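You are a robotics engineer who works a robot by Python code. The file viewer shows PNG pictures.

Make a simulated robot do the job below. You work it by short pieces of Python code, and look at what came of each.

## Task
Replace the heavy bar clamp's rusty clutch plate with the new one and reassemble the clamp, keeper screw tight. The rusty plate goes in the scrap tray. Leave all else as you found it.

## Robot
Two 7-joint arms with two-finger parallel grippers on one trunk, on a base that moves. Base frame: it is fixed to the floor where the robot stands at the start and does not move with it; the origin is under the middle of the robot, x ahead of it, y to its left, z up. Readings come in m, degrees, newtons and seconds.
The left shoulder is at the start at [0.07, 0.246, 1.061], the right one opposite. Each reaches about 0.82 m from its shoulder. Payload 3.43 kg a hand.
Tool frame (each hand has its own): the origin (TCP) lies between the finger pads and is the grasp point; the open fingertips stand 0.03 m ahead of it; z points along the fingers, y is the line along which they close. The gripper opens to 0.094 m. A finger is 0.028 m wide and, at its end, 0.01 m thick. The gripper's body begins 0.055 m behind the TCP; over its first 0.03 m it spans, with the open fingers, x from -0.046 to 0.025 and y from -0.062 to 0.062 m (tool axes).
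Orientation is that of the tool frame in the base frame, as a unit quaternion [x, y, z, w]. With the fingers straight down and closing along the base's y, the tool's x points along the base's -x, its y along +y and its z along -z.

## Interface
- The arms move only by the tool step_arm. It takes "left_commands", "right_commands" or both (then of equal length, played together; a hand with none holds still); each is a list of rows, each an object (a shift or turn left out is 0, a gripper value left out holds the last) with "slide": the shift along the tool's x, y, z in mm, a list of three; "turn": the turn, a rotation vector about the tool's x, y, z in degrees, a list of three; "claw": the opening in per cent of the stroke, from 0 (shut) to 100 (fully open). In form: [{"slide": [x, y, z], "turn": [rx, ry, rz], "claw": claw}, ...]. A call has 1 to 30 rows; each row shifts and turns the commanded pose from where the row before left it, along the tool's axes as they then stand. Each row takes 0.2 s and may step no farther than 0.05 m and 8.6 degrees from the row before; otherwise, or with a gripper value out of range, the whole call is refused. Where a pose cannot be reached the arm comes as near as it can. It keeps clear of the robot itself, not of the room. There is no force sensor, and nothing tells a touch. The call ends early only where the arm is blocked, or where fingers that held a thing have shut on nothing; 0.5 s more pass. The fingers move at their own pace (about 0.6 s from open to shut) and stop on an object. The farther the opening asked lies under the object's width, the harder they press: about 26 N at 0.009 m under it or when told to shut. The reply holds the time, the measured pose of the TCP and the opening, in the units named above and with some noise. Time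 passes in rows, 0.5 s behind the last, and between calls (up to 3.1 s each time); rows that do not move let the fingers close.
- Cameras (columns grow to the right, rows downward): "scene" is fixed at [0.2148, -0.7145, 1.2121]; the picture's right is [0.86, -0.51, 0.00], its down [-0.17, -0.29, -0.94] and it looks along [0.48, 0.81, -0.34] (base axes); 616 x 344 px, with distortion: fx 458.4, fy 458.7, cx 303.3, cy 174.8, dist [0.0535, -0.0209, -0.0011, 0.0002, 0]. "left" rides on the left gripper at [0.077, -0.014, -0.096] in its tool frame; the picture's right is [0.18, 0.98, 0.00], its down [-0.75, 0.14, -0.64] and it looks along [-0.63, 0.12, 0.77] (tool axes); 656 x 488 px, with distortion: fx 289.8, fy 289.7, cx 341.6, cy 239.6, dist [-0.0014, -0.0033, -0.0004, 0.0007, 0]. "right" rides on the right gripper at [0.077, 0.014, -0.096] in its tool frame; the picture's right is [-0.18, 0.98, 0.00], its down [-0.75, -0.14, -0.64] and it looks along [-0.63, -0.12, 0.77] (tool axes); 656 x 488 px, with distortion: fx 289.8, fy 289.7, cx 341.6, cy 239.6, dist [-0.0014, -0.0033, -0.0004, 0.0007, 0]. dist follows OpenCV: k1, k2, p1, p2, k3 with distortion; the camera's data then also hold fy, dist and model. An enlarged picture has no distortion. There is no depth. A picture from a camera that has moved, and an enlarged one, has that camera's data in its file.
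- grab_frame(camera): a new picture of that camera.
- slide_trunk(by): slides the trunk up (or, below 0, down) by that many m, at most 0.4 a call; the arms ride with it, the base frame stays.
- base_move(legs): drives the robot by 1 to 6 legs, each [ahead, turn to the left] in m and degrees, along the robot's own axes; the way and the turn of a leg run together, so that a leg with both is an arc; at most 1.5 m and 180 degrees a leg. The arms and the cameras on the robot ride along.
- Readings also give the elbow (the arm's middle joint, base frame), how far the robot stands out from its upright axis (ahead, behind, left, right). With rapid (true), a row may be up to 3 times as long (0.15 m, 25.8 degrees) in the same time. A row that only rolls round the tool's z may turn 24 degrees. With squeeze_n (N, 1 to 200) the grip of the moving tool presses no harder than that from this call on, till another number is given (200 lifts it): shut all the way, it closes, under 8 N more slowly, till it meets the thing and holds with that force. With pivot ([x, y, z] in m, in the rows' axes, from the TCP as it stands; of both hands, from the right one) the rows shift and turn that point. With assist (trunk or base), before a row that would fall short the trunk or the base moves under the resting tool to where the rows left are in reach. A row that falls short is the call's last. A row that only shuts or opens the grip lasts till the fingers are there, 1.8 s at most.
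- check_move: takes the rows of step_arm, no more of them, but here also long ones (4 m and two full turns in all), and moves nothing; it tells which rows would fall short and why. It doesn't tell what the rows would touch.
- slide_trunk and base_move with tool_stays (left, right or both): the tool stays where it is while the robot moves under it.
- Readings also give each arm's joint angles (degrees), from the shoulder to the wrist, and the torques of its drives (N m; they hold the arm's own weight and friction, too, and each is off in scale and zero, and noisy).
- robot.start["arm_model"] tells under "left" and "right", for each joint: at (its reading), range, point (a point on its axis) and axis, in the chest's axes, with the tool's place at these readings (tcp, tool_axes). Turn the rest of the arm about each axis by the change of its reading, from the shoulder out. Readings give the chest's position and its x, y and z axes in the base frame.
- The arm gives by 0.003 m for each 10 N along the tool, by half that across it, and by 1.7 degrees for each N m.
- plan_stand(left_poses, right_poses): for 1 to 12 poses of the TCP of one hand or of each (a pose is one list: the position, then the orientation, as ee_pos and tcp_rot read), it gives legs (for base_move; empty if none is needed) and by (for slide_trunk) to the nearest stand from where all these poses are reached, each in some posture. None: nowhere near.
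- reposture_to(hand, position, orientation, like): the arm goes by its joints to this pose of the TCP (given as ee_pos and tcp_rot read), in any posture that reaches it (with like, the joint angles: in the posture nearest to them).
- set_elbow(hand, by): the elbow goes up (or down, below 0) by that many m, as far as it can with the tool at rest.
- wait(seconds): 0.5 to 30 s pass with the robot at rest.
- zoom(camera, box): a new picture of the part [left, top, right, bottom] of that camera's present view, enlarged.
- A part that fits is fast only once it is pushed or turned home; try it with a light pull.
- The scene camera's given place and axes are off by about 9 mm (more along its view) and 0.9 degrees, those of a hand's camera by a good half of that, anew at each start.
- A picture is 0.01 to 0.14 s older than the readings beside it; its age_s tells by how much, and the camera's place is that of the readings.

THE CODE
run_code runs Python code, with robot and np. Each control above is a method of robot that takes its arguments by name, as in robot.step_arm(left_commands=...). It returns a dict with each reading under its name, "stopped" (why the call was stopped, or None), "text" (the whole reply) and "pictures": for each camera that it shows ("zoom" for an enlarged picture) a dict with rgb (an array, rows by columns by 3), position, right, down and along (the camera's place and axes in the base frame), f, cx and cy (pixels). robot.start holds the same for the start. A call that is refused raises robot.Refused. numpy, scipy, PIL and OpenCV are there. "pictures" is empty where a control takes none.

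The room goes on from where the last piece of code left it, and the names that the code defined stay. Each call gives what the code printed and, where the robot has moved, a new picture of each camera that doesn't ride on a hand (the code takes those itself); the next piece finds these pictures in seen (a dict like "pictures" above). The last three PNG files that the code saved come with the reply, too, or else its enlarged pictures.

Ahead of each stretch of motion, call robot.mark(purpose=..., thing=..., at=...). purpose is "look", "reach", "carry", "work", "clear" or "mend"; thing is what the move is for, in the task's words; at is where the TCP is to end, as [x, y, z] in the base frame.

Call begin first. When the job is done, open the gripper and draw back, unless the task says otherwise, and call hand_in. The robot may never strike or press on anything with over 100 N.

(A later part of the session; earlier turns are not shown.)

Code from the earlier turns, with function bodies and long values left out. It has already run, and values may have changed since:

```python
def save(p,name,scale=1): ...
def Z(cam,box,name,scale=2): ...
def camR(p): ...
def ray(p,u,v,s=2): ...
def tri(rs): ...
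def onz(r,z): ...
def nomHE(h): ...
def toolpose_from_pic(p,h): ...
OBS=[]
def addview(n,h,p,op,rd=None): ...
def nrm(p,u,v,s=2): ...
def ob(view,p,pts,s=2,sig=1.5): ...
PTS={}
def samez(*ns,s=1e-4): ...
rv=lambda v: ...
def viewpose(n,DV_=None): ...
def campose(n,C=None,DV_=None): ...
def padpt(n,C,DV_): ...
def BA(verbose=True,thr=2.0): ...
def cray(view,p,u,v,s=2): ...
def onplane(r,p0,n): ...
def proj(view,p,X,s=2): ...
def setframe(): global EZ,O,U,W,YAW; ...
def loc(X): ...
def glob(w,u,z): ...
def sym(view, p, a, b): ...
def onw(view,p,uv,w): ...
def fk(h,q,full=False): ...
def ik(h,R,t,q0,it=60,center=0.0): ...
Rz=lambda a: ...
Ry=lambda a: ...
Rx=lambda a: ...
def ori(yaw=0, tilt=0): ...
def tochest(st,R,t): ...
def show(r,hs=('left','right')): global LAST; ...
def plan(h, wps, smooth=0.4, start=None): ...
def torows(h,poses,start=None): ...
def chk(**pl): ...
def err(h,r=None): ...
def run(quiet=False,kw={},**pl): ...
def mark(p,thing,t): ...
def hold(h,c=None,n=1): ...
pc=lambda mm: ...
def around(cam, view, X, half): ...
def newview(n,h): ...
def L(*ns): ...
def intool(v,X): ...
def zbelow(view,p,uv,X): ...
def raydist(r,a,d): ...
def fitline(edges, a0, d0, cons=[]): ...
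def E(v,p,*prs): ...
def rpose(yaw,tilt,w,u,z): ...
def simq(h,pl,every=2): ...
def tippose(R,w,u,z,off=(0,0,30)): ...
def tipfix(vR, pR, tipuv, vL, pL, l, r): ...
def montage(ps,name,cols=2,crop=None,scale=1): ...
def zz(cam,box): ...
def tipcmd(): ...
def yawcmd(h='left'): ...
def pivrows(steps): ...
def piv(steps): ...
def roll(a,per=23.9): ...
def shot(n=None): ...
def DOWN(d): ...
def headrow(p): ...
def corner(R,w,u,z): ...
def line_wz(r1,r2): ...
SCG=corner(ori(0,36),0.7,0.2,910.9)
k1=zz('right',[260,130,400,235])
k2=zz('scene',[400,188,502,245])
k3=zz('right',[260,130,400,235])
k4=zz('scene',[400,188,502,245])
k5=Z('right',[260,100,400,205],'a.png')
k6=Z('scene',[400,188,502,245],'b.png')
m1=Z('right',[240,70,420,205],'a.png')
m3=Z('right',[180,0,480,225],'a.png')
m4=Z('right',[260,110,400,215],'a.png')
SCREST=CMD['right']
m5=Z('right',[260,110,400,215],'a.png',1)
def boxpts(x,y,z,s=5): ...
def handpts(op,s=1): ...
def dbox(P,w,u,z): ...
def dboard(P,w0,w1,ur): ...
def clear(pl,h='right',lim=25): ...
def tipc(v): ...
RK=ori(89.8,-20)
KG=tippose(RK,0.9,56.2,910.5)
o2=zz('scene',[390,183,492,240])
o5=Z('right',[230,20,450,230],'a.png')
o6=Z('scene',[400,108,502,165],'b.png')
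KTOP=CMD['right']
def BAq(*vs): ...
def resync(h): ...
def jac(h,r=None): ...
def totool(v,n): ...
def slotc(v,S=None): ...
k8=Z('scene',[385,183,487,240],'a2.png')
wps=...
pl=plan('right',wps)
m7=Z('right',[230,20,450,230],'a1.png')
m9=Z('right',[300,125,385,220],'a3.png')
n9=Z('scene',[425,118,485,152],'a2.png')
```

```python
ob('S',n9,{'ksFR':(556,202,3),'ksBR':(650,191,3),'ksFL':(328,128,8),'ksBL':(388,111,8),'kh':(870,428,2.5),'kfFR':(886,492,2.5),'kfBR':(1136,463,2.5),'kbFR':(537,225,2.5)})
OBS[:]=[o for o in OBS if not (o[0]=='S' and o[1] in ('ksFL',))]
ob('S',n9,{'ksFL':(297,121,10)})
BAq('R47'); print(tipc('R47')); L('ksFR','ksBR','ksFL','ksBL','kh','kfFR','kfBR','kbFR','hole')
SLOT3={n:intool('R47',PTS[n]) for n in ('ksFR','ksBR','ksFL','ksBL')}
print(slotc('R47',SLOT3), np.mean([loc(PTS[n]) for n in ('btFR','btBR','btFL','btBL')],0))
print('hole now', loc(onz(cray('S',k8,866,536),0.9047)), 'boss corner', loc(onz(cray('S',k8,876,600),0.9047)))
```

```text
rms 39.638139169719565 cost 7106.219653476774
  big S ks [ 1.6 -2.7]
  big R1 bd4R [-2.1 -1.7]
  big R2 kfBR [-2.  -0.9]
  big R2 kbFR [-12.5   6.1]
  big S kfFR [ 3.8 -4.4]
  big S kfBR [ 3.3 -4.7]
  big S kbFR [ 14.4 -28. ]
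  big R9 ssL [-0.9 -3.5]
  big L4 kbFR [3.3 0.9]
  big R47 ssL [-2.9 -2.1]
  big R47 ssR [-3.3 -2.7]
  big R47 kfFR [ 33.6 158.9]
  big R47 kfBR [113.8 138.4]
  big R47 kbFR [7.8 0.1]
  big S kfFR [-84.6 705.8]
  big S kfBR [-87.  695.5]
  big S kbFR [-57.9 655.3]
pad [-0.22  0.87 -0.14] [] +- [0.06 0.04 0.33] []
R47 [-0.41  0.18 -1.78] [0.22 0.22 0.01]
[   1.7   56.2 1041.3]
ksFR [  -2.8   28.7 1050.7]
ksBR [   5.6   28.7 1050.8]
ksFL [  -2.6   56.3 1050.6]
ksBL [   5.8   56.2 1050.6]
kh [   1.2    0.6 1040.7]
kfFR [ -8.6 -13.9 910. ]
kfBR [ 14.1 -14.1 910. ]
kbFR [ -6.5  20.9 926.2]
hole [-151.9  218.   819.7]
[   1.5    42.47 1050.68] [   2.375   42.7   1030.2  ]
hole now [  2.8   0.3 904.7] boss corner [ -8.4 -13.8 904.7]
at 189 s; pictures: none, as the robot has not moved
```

```python
for n in ('kfFR','kfBR','kbFR'):
    for v in ('R47','S'):
        i=max(j for j,o in enumerate(OBS) if o[0]==v and o[1]==n)
        o=list(OBS[i]); o[1]=n+'_47'; OBS[i]=type(OBS[i])(o)
BAq('R47'); print(tipc('R47')); L('ksFR','ksBR','ksFL','ksBL','kh','kfFR_47','kfBR_47','kbFR_47','kfFR','kfBR','kbFR','ks')
SLOT3={n:intool('R47',PTS[n]) for n in ('ksFR','ksBR','ksFL','ksBL')}
print(slotc('R47',SLOT3), np.mean([loc(PTS[n]) for n in ('btFR','btBR','btFL','btBL')],0))
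print(sorted(PTS.keys()))
```

```text
rms 0.43272105059321764 cost 123.88076471623984
  big R1 bd4R [-2.1 -1.6]
pad [-0.23  0.86 -0.14] [] +- [0.06 0.04 0.33] []
R47 [-0.6   0.12 -0.56] [ 0.04 -0.02  0.  ]
[   1.7   56.1 1042.5]
ksFR [  -2.8   28.6 1050.7]
ksBR [   5.7   28.6 1050.8]
ksFL [  -2.6   56.4 1050.6]
ksBL [   5.9   56.4 1050.6]
kh [   1.2    0.3 1040.8]
kfFR_47 [  -9.9  -12.9 1040.8]
kfBR_47 [  12.2  -13.2 1040.6]
kbFR_47 [  -9.    23.6 1050.8]
kfFR [ -9.  -13.5 908.6]
kfBR [ 13.8 -13.7 908.6]
kbFR [ -8.8  22.3 918.4]
ks [  2.5   0.3 913.4]
[   1.55   42.5  1050.68] [   2.45    42.725 1030.15 ]
['bd4R', 'bd56', 'bd78', 'bd8R', 'bdM', 'bdM2', 'bdR', 'bdTR', 'bkBRb', 'bkBRt', 'bkFLt', 'bkFRb', 'bkFRt', 'bossFR', 'bsBR', 'bsFR', 'btBL', 'btBR', 'btFL', 'btFR', 'capBLt', 'capBRt', 'capFLb', 'capFLt', 'capFRb', 'capFRt', 'hbBL', 'hbBR', 'hbFL', 'hbFR', 'hole', 'hs1', 'hs2', 'jawFLb', 'jawFLb2', 'jawFLt', 'jawFRb', 'jawFRt', 'kbBR', 'kbBR2', 'kbFL2', 'kbFR', 'kbFR2', 'kbFR_47', 'kfBR', 'kfBR2', 'kfBR_47', 'kfFR', 'kfFR2', 'kfFR_47', 'kh', 'khole', 'ks', 'ks2', 'ksBL', 'ksBR', 'ksFL', 'ksFR', 'm3cF', 'mcF', 'msBL', 'msBR', 'msFL', 'msFR', 'n2FR', 'n2cF', 'n3cF', 'n4cF', 'ncF', 'np1', 'np2', 'np3', 'np4', 'nsBL', 'nsBR', 'nsFL', 'nsFR', 'p1FL', 'p3FL', 'p3FR', 'sbBR', 'sbFL', 'sbFR', 'sdb', 'sdh', 'sds', 'sdtip', 'ssBL', 'ssBR', 'ssL', 'ssR', 'stBR', 'stFR', 'tBR', 'tp1', 'tp2', 'tq1', 'tq2', 'tr1', 'tr2', 'ts1', 'ts2']
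at 189 s; pictures: none, as the robot has not moved
```

```python
RK2=ori(90.3,-20)
r=run(right=plan('right',[(*tippose(RK2,2.9,56.3,1036),10),(*tippose(RK2,2.9,56.3,1016),20)]))
newview('R48','right')
o7_=Z('right',[230,20,450,230],'a1.png')
o8_=Z('scene',[400,108,502,165],'a2.png')
o9_=Z('right',[300,125,385,220],'a3.png')
```

```text
t 191.6 stopped None base [0.2747, -0.0244, -17.9] chest z 1.1556
  right [   2.5   67.2 1044.6] ypr [90.23 19.97 -0.16] op 0.0223 q [114.7, 10.7, 71.6, 84.1, -35.1, -119.2, 5.7] tau [17.56, 2.05, 7.59, -2.89, -0.29, -0.19, -0.01] elb [-210. -125. 1267.]
   meas-cmd right [-0.4  0.6  0.4] [ 0.03 -0.15 -0.02] cmd [   2.8   66.6 1044.2]
   pic-cmd R48 [-1.   0.4  1.9] [-0.06  0.05  0.03]
a1.png 2.32 times; it has an f, cx and cy of its own 672.5 332.1 511.0
a2.png 6.10 times; it has an f, cx and cy of its own 2796.6 -586.3 405.2
a3.png 5.14 times; it has an f, cx and cy of its own 1490.3 323.2 589.5
at 192 s; pictures: scene, a1.png, a2.png, a3.png
```

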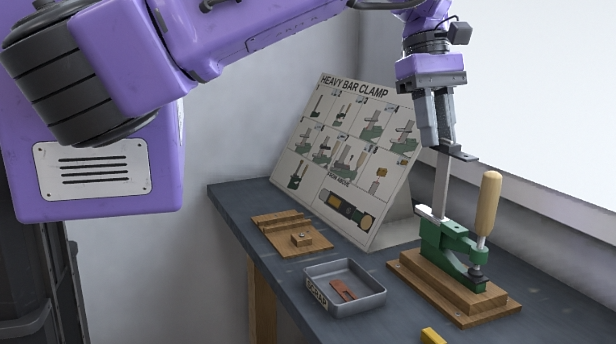

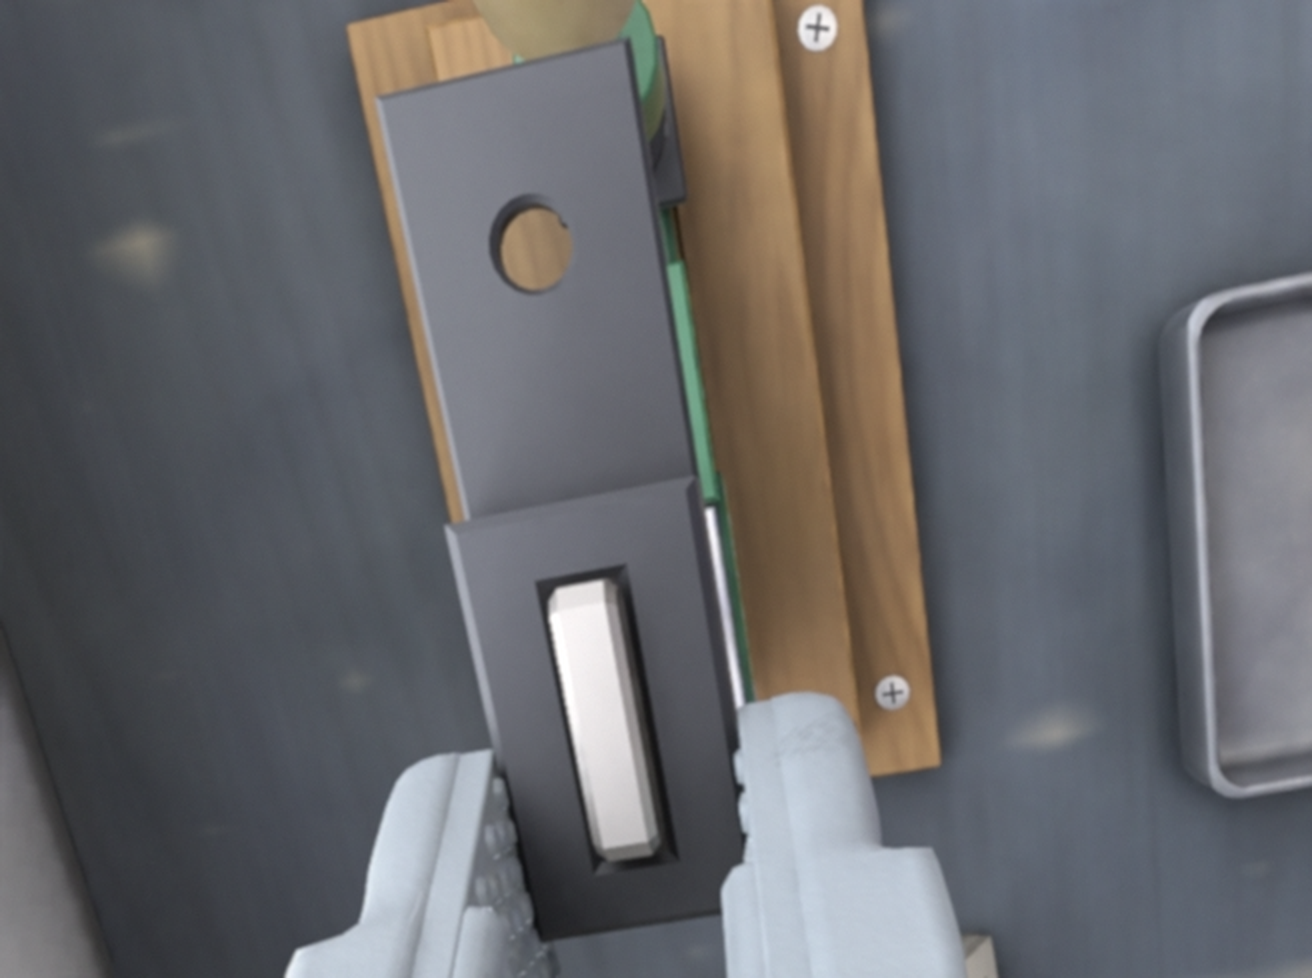

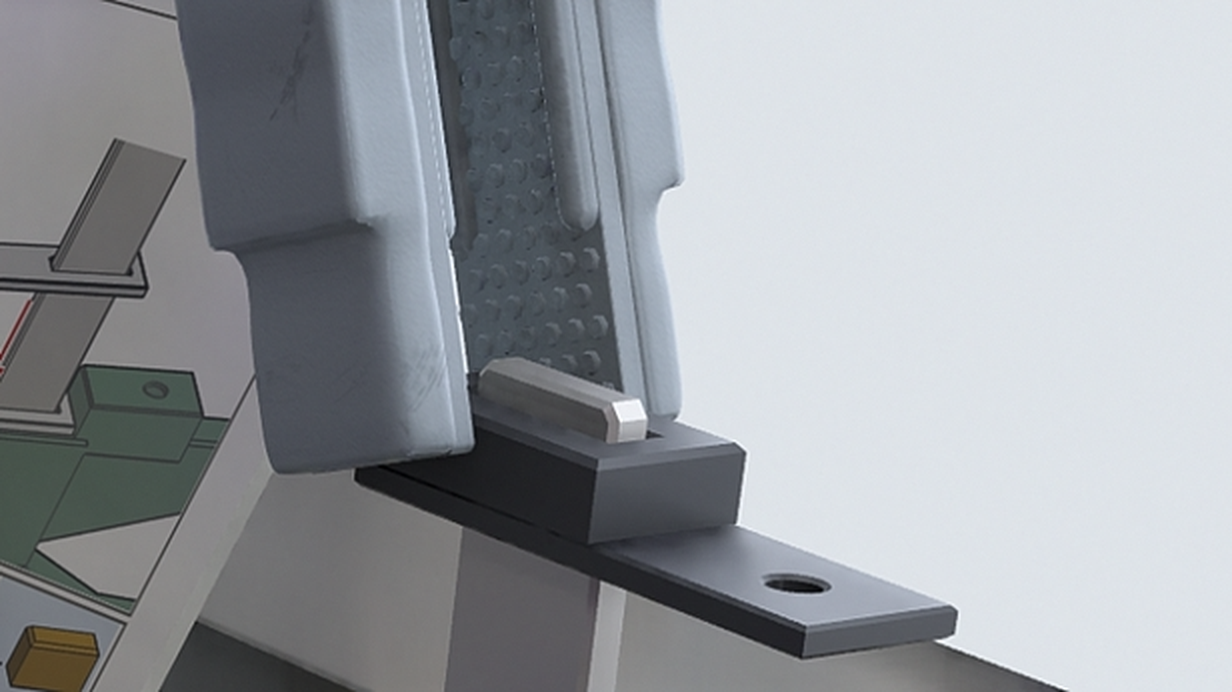

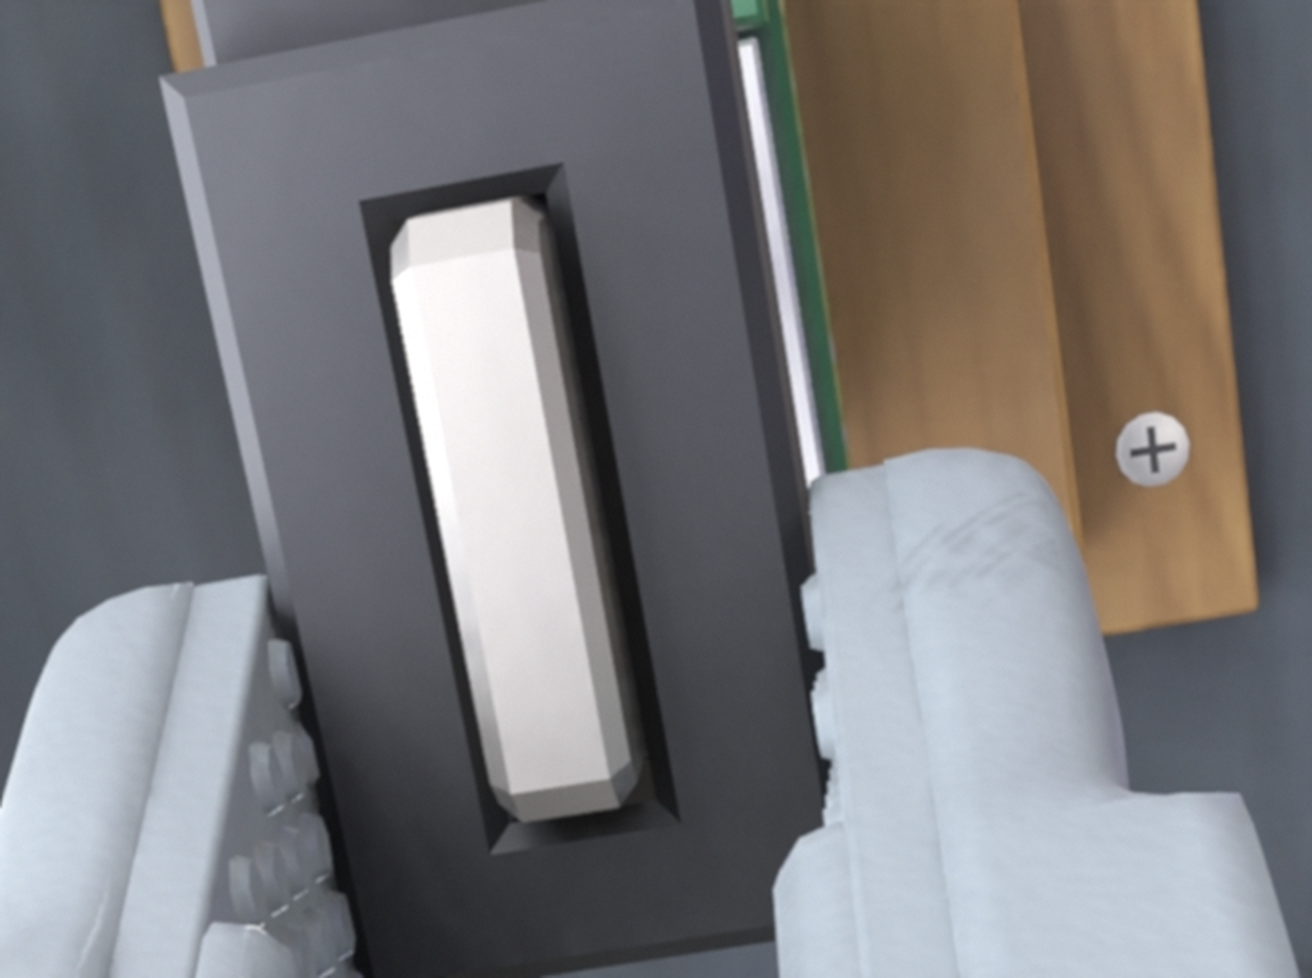

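```python
ob('R48',o9_,{'btBR':(412,268,3),'btFR':(516,248,3),'btBL':(511,794,3),'btFL':(606,779,3),'bsBR':(407,218,3),'bsFR':(511,198,3),'ssL':(1153,450,3)})
ob('R48',o7_,{'ssR':(817,27),'kh_48':(532,243),'kfFR_48':(625,43),'kbFR_48':(684,491)})
ob('S',o8_,{'kh_48':(797,583),'kfFR_48':(806,625),'kbFR_48':(598,461)})
BAq('R48'); print(tipc('R48'),slotc('R48',SLOT3)); L('kh_48')
pl=plan('right',[(*tippose(RK2,3.2,56.3,1008),30),(*tippose(RK2,3.4,56.3,920),55),(*tippose(RK2,3.4,56.3,912),20)])
clear(pl); chk(right=pl)
```

```text
rms 0.4312362120557571 cost 126.15310085740829
  big R1 bd4R [-2.1 -1.6]
pad [-0.23  0.86 -0.14] [] +- [0.06 0.04 0.33] []
R48 [ 0.19 -0.11  0.  ] [ 0.01 -0.06  0.03]
[   2.4   56.7 1017.2] [   2.5    43.15 1025.32]
kh_48 [   2.6    0.9 1015.8]
clearance {('bar', 'tips'): (7.7, 13), ('bar', 'fing'): (7.7, 9), ('bar', 'body'): (8.7, 8), ('jaw', 'tips'): (11.5, 13), ('board', 'body'): (21.6, 13), ('board', 'box'): (23.1, 13), ('bar', 'cam'): (19.0, 13)}
14 rows: every row is in reach
at 192 s; pictures: scene
```

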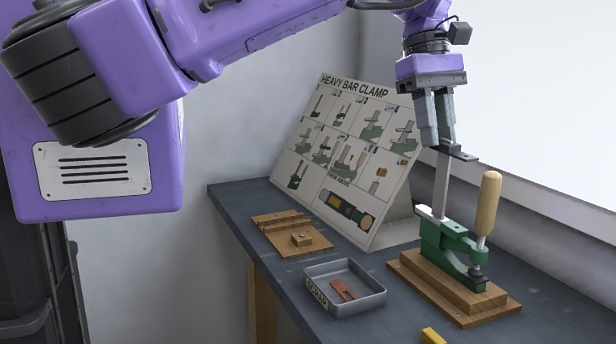

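```python
pl=plan('right',[(*tippose(RK2,2.9,55.9,1008),30),(*tippose(RK2,3.2,55.9,920),55),(*tippose(RK2,3.2,55.9,910.8),20)])
r=run(right=pl)
newview('R49','right')
p7=Z('right',[230,20,450,230],'a1.png')
p8=Z('scene',[390,183,492,240],'a2.png')
save(o2,'a3.png',2)
```

```text
t 194.6 stopped None base [0.2747, -0.0244, -17.9] chest z 1.1557
  right [  3.8  66.  940.8] ypr [90.23 19.97 -0.16] op 0.0223 q [102.9, 10.4, 69.0, 85.2, -50.3, -109.5, 4.9] tau [18.04, 1.19, 7.62, -2.18, -0.33, -0.28, 0.05] elb [-193. -128. 1210.]
   meas-cmd right [ 0.6 -0.2  1.8] [ 0.03 -0.15 -0.02] cmd [  3.1  66.2 939. ]
   pic-cmd R49 [ 0.  -0.1  2.2] [-0.04 -0.1   0.01]
a1.png 2.32 times; it has an f, cx and cy of its own 672.5 332.1 511.0
a2.png 6.10 times; it has an f, cx and cy of its own 2796.6 -526.5 -50.1
at 195 s; pictures: scene, a1.png, a2.png, a3.png
```

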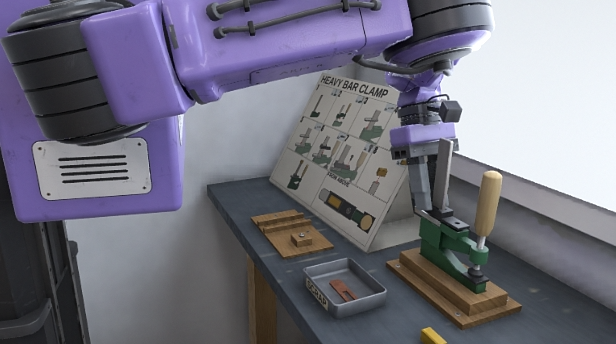

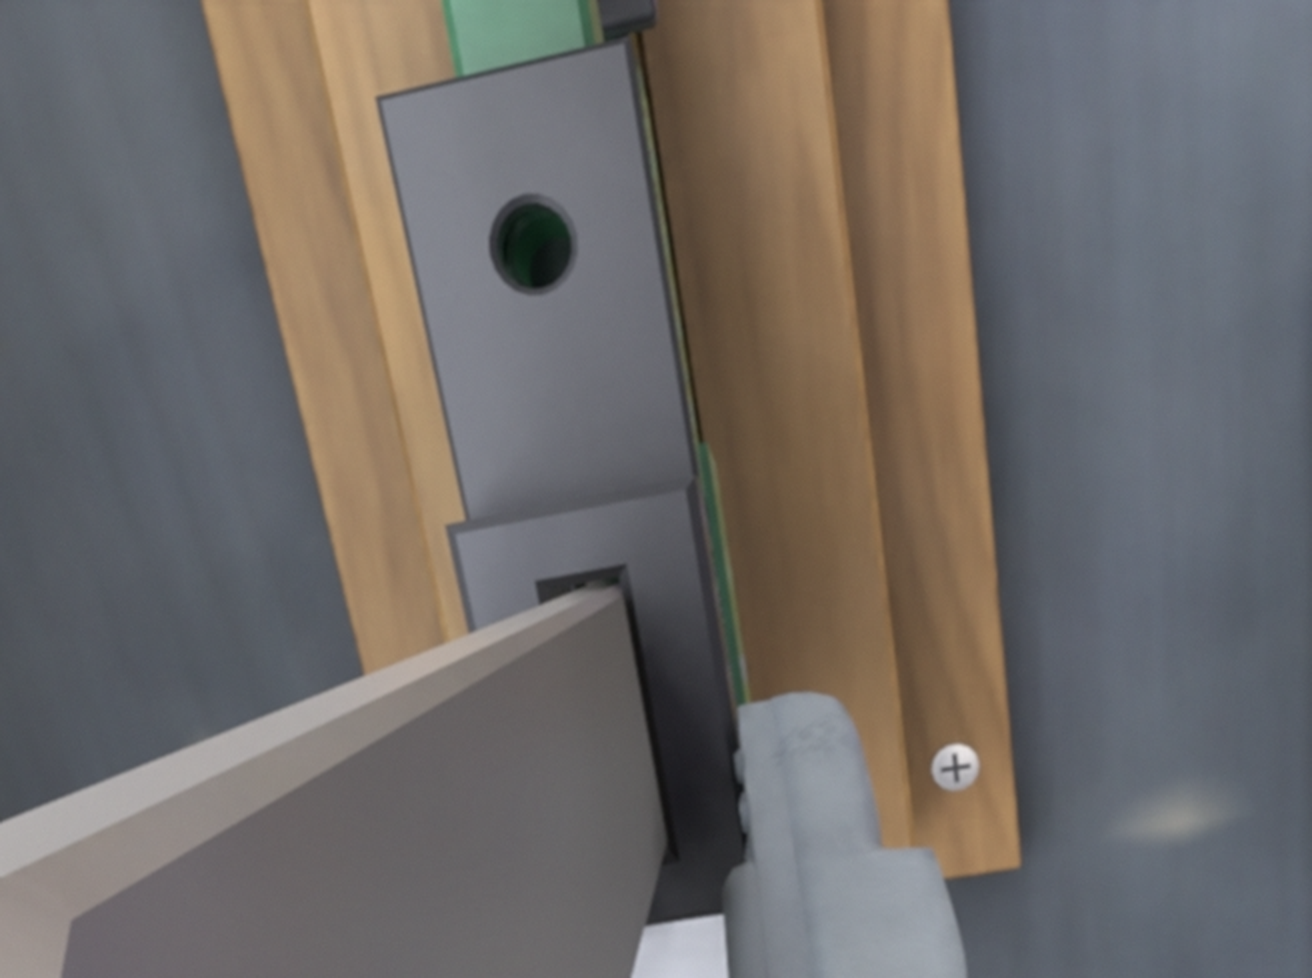

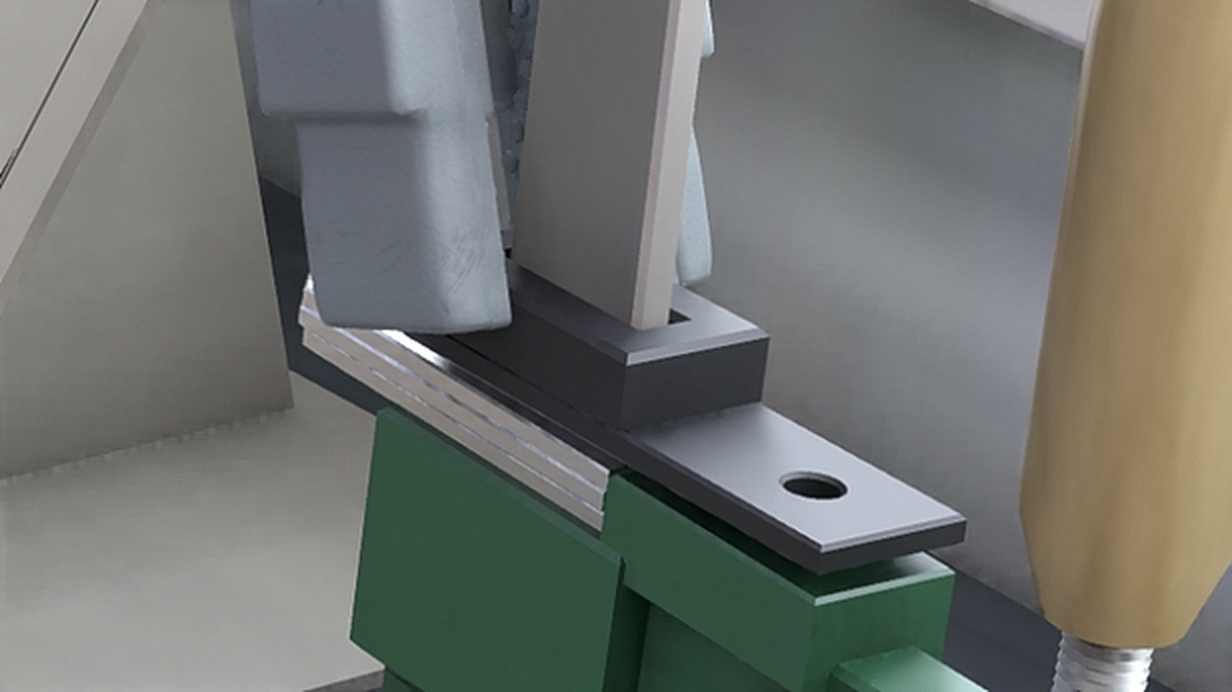

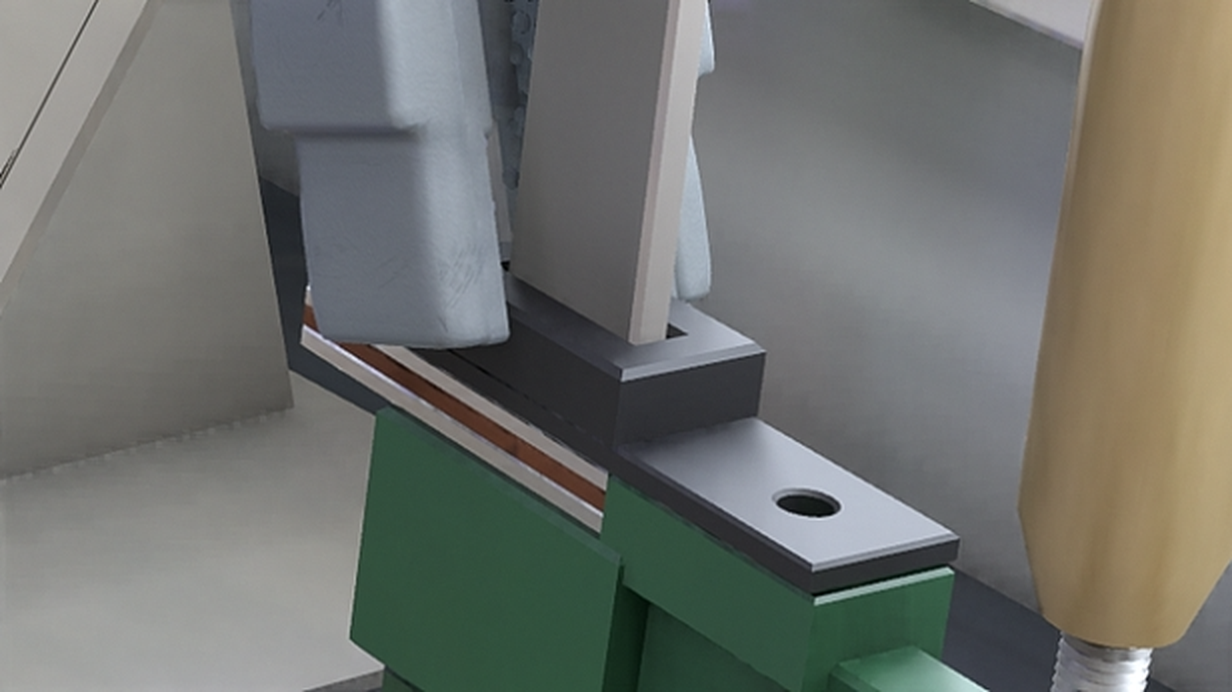

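```python
RK3=ori(90.05,-20)
r=run(right=plan('right',[(*tippose(RK3,3.15,55.9,908.3),10)]))
newview('R50','right')
q7=Z('right',[290,45,375,105],'a1.png')
q8=Z('scene',[390,183,492,240],'a2.png')
```

```text
t 195.4 stopped None base [0.2747, -0.0244, -17.9] chest z 1.1558
  right [  3.2  66.2 939.1] ypr [90.21 20.05 -0.25] op 0.0223 q [102.8, 10.2, 68.8, 85.0, -50.5, -109.4, 4.9] tau [17.41, 0.79, 7.39, -2.11, -0.23, -0.05, -0.01] elb [-192. -127. 1210.]
   meas-cmd right [0.  0.1 2.6] [-0.05 -0.23  0.25] cmd [  3.1  66.2 936.5]
   pic-cmd R50 [-1.1 -0.2  3.1] [-0.12 -0.13  0.28]
a1.png 7.71 times; it has an f, cx and cy of its own 2233.5 399.1 1513.7
a2.png 6.10 times; it has an f, cx and cy of its own 2796.6 -526.5 -50.1
at 195 s; pictures: scene, a1.png, a2.png
```

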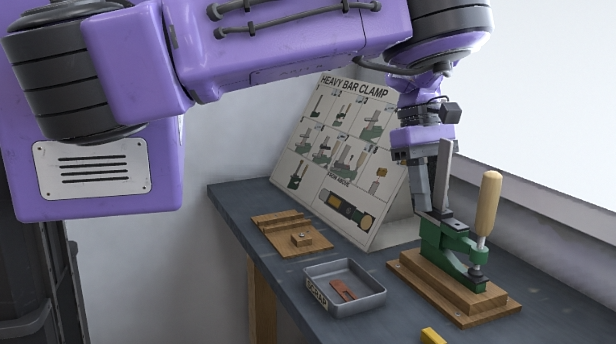

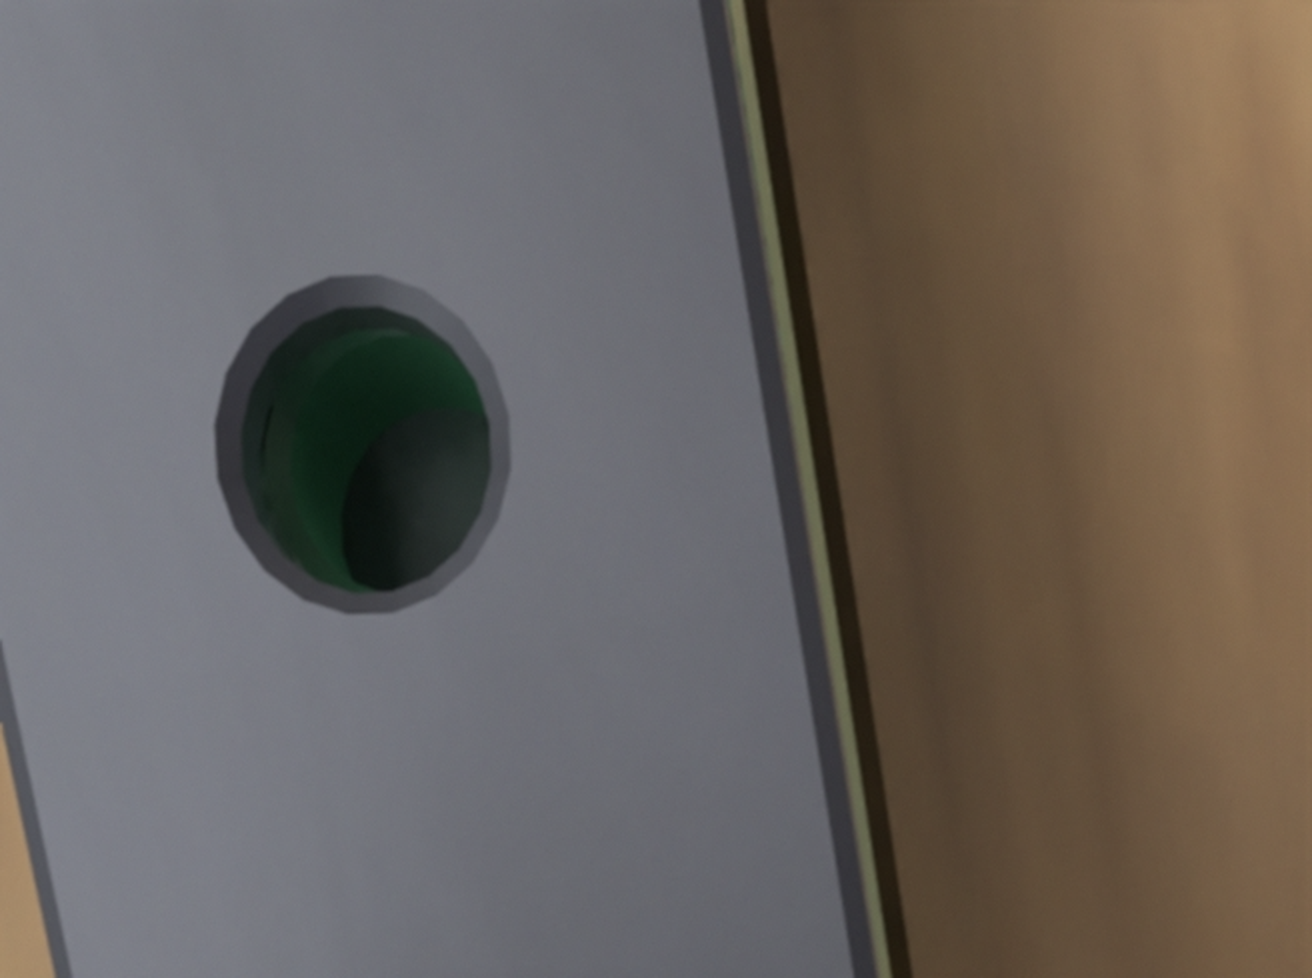

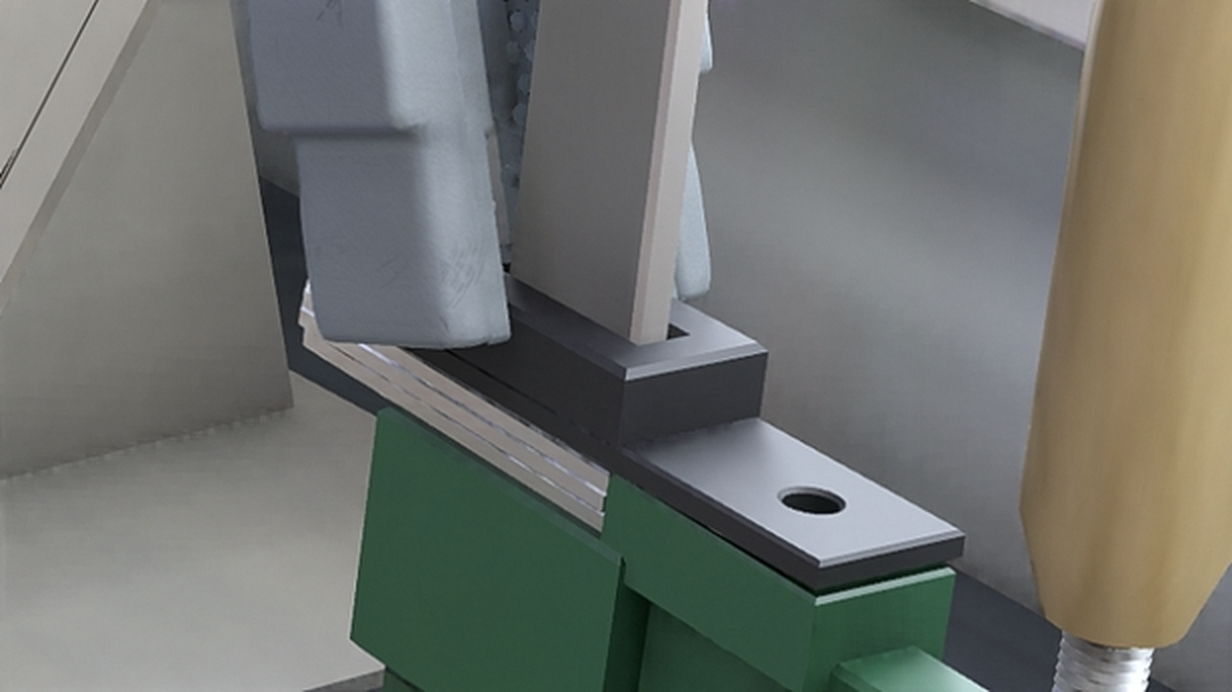

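```python
from PIL import Image, ImageDraw
Xc=onz(cray('R50',q7,363,445),0.9091); print(loc(Xc), tipc('R50'))
Rv,tv=viewpose('R50')[:2]
Xc=tv+Rv@(intool('R48',PTS['kh_48'])/1000); print(loc(Xc))
im=Image.fromarray(np.clip(q7['rgb'].astype(float)**0.6*11,0,255).astype(np.uint8)).resize((q7['rgb'].shape[1]*2,q7['rgb'].shape[0]*2),Image.BICUBIC)
d=ImageDraw.Draw(im)
def circ(c,r,col):
    for a in np.linspace(0,2*np.pi,40):
        u,v=proj('R50',q7,c+r/1000*(np.cos(a)*W+np.sin(a)*U))[0]
        d.ellipse([u-1,v-1,u+1,v+1],fill=col)
circ(Xc,3.95,'red'); circ(Xc-EZ*0.0006,3.35,'red'); circ(Xc-EZ*0.0034,3.35,'orange'); circ(Xc-EZ*0.005,3.2,'cyan'); circ(Xc-EZ*0.016,3.2,'yellow')
im.crop((180,240,580,680)).resize((1000,1100),Image.BICUBIC).save('a1.png')
```

```text
[  2.8   0.1 909.1] [  2.7  55.8 911.2]
[  2.9   0.  909.8]
at 195 s; pictures: a1.png
```

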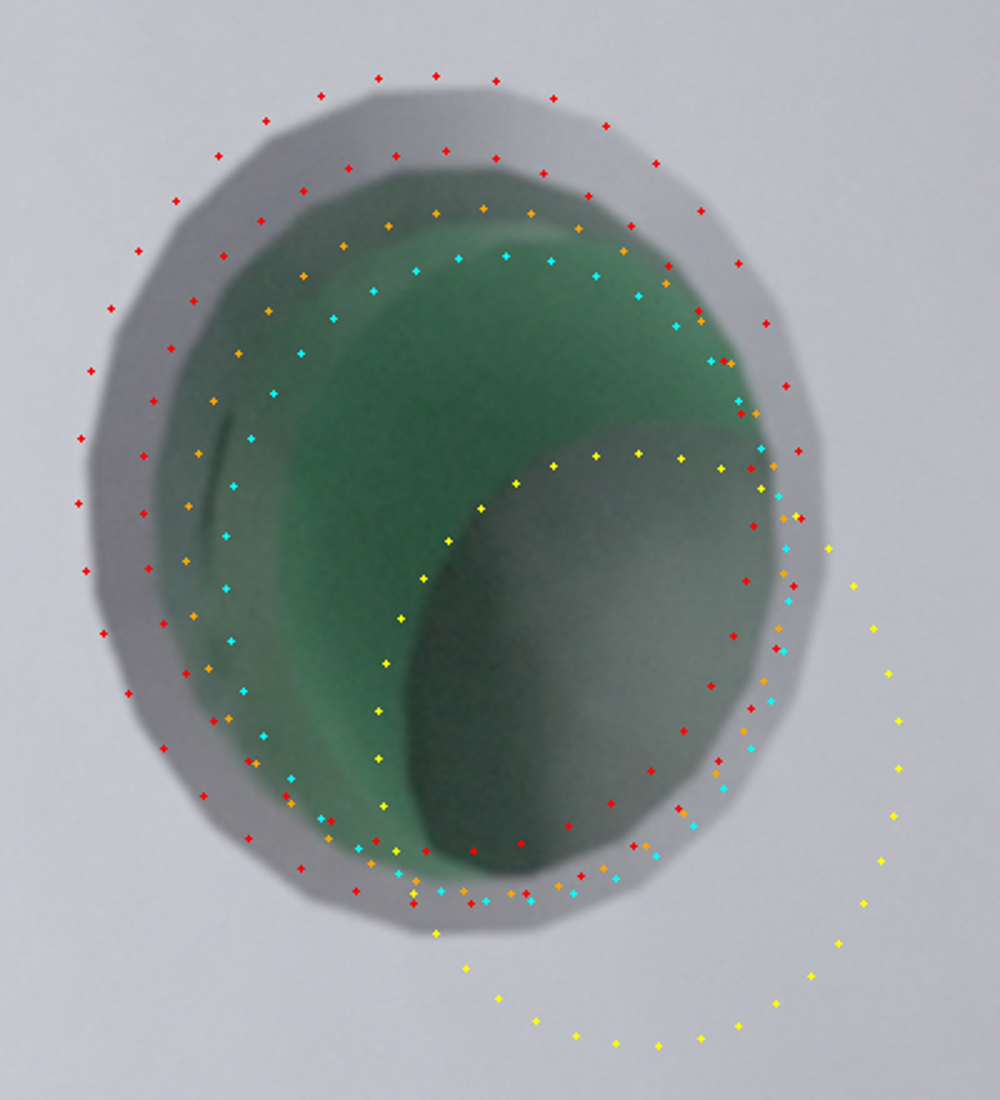

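```python
RK3=ori(89.9,-20)
r=run(right=plan('right',[(*tippose(RK3,2.95,55.6,908.6),3)]))
newview('R51','right')
q7=zz('right',[290,45,375,105])
q8=Z('scene',[390,183,492,240],'a2.png')
def holeov(v,p,name):
    Xc=onz(cray(v,p,363,445),0.9093)
    im=Image.fromarray(np.clip(p['rgb'].astype(float)**0.6*11,0,255).astype(np.uint8)).resize((p['rgb'].shape[1]*2,p['rgb'].shape[0]*2),Image.BICUBIC)
    d=ImageDraw.Draw(im)
    for dz,r,col in [(0,4.05,'red'),(0.6,3.4,'red'),(5,3.2,'cyan'),(16,3.2,'yellow')]:
        for a in np.linspace(0,2*np.pi,40):
            u,v_=proj(v,p,Xc-EZ*dz/1000+r/1000*(np.cos(a)*W+np.sin(a)*U))[0]
            d.ellipse([u-1,v_-1,u+1,v_+1],fill=col)
    im.crop((180,240,580,680)).resize((1000,1100),Image.BICUBIC).save(name)
holeov('R51',q7,'a1.png')
```

```text
t 196.3 stopped None base [0.2747, -0.0244, -17.9] chest z 1.1557
  right [  3.   66.1 939.1] ypr [89.8  19.98 -0.23] op 0.0223 q [102.9, 10.3, 68.7, 85.2, -50.6, -109.2, 5.2] tau [17.47, 1.01, 6.66, -1.87, 0.07, -0.17, 0.04] elb [-191. -128. 1211.]
   meas-cmd right [0.  0.2 2.3] [ 0.02 -0.22 -0.02] cmd [  3.   65.9 936.8]
   pic-cmd R51 [-1.7 -0.6  3.1] [-0.15 -0.33  0.01]
a2.png 6.10 times; it has an f, cx and cy of its own 2796.6 -526.5 -50.1
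at 196 s; pictures: scene, a2.png, a1.png
```

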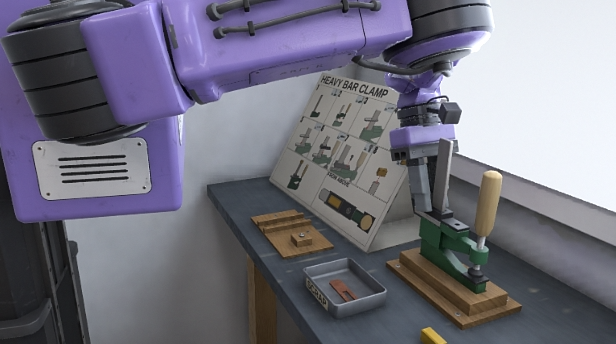

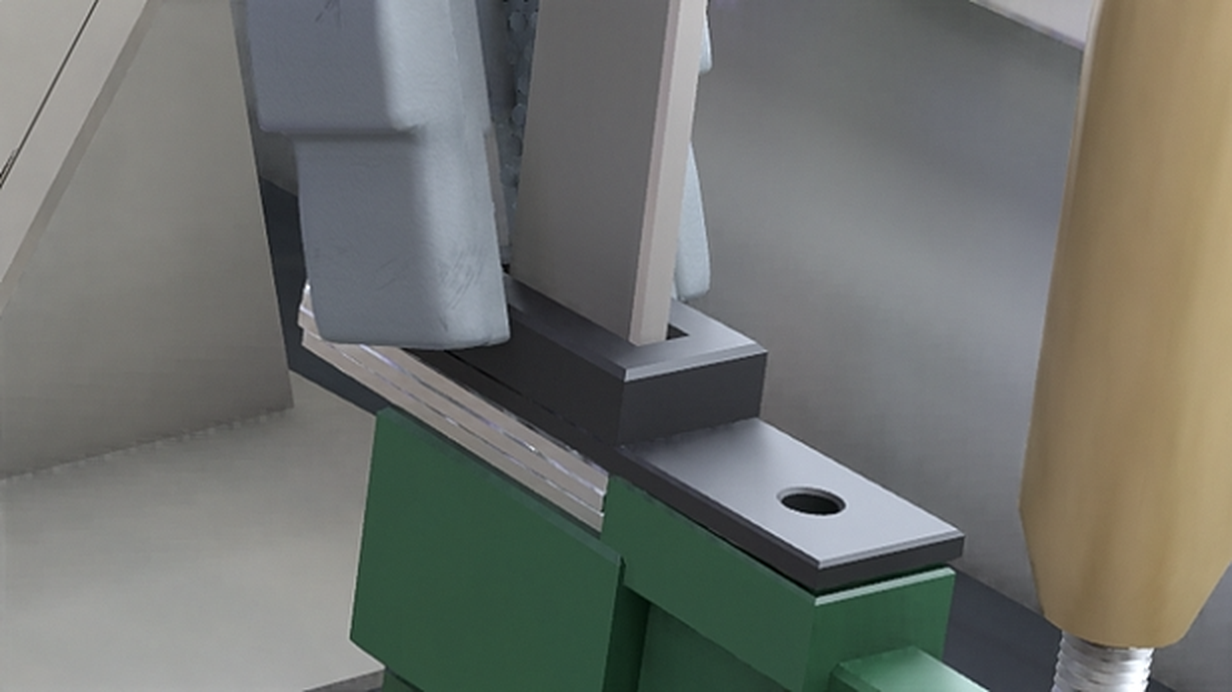

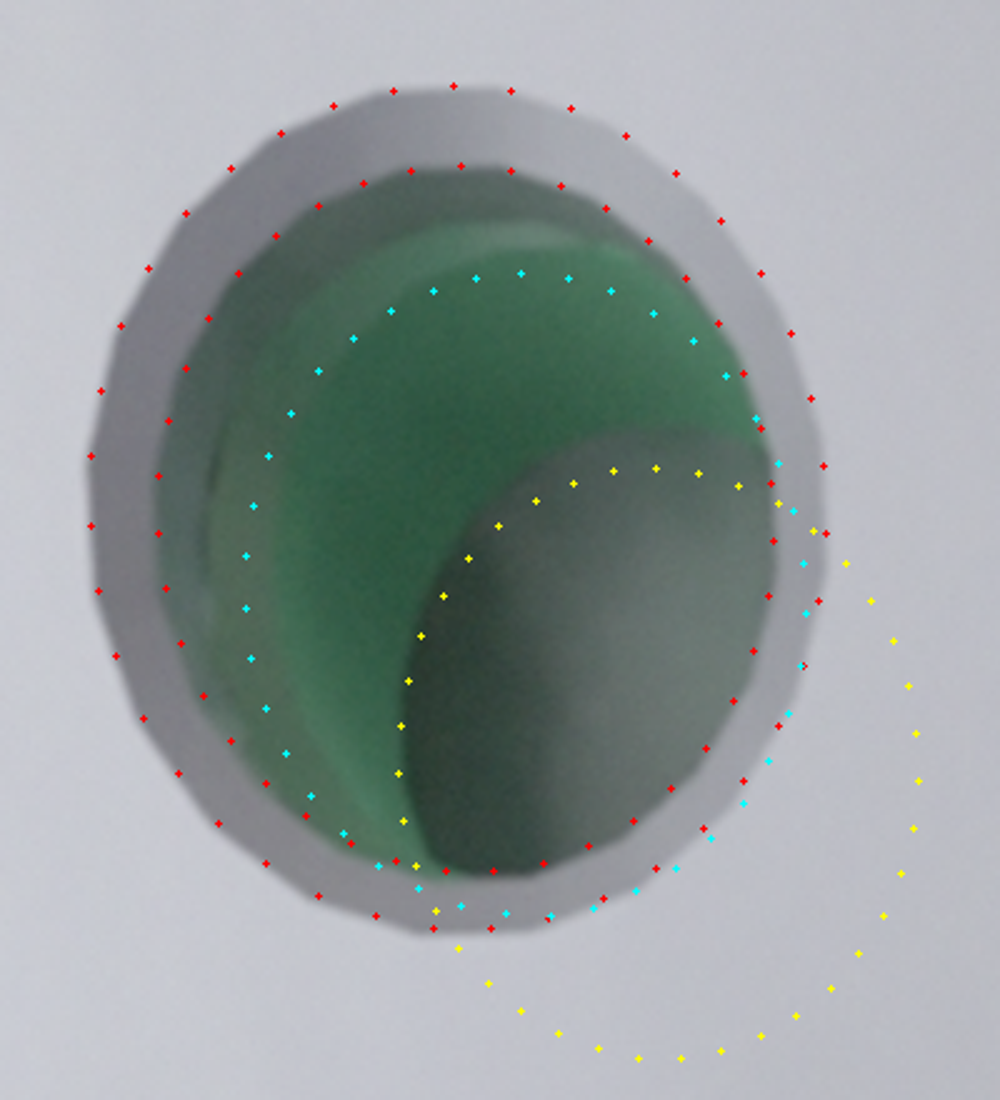

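```python
def cornerof(R,t):
    c0=corner(R,0,0,0)[1]; return loc(t-(c0-glob(0,0,0)))
print(cornerof(*SCREST), cornerof(*SCG))
for n in ('m1','m2','m3','m4','m5','k1','k2','k3','k4','k5','k6'):
    p=globals()[n]; print(n,p['rgb'].shape,p['f'],p['cx'],p['cy'],loc(np.array(p['position'])).round(0))
montage([m1,m3,m4,m5],'a1.png')
montage([k1,k2,k3,k4,k5,k6],'a2.png')
RS=ori(70,36)
wps=[(*tippose(RK3,2.9,61,923),60),(*tippose(RK3,2.5,80,935),90),(*tippose(ori(86,-6),-75,100,937),160,pc(17)),(*corner(ori(74,26),-140,190,885),200),(*corner(RS,-151.9,217.9,845),150),(*corner(RS,-151.9,217.9,823),50)]
pl=plan('right',wps); clear(pl); chk(right=pl)
```

```text
[-153.4  216.7  822. ] [  0.7   0.2 910.9]
m1 (489, 656, 3) 1047.8 370.3 613.9 [-208.  105.  902.]
m2 (346, 616, 3) 2770.0 321.7 -169.1 [-472. -482. 1212.]
m3 (489, 656, 3) 626.3 353.9 520.2 [-208.  105.  902.]
m4 (489, 656, 3) 1348.3 382.3 603.2 [-208.  105.  888.]
m5 (489, 656, 3) 1348.3 382.3 603.2 [-210.  104.  888.]
k1 (489, 656, 3) 1348.3 382.1 510.0 [-123.   14.  977.]
k2 (346, 616, 3) 2796.6 -586.5 -80.5 [-472. -482. 1212.]
k3 (489, 656, 3) 1348.3 382.1 510.0 [-123.   14.  977.]
k4 (346, 616, 3) 2796.6 -586.5 -80.5 [-472. -482. 1212.]
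k5 (489, 656, 3) 1348.3 382.3 649.7 [-124.   13.  994.]
k6 (346, 616, 3) 2796.6 -586.5 -80.5 [-472. -482. 1212.]
clearance {('bar', 'tips'): (7.8, 2), ('jaw', 'tips'): (11.0, 0), ('bar', 'fing'): (8.2, 0), ('bar', 'body'): (9.1, 0), ('board', 'body'): (16.3, 2), ('board', 'box'): (22.7, 0), ('bar', 'cam'): (18.5, 0), ('screw', 'tips'): (0.0, 13), ('screw', 'fing'): (13.2, 14), ('table', 'tips'): (22.7, 14)}
15 rows: every row is in reach
at 196 s; pictures: scene, a1.png, a2.png
```

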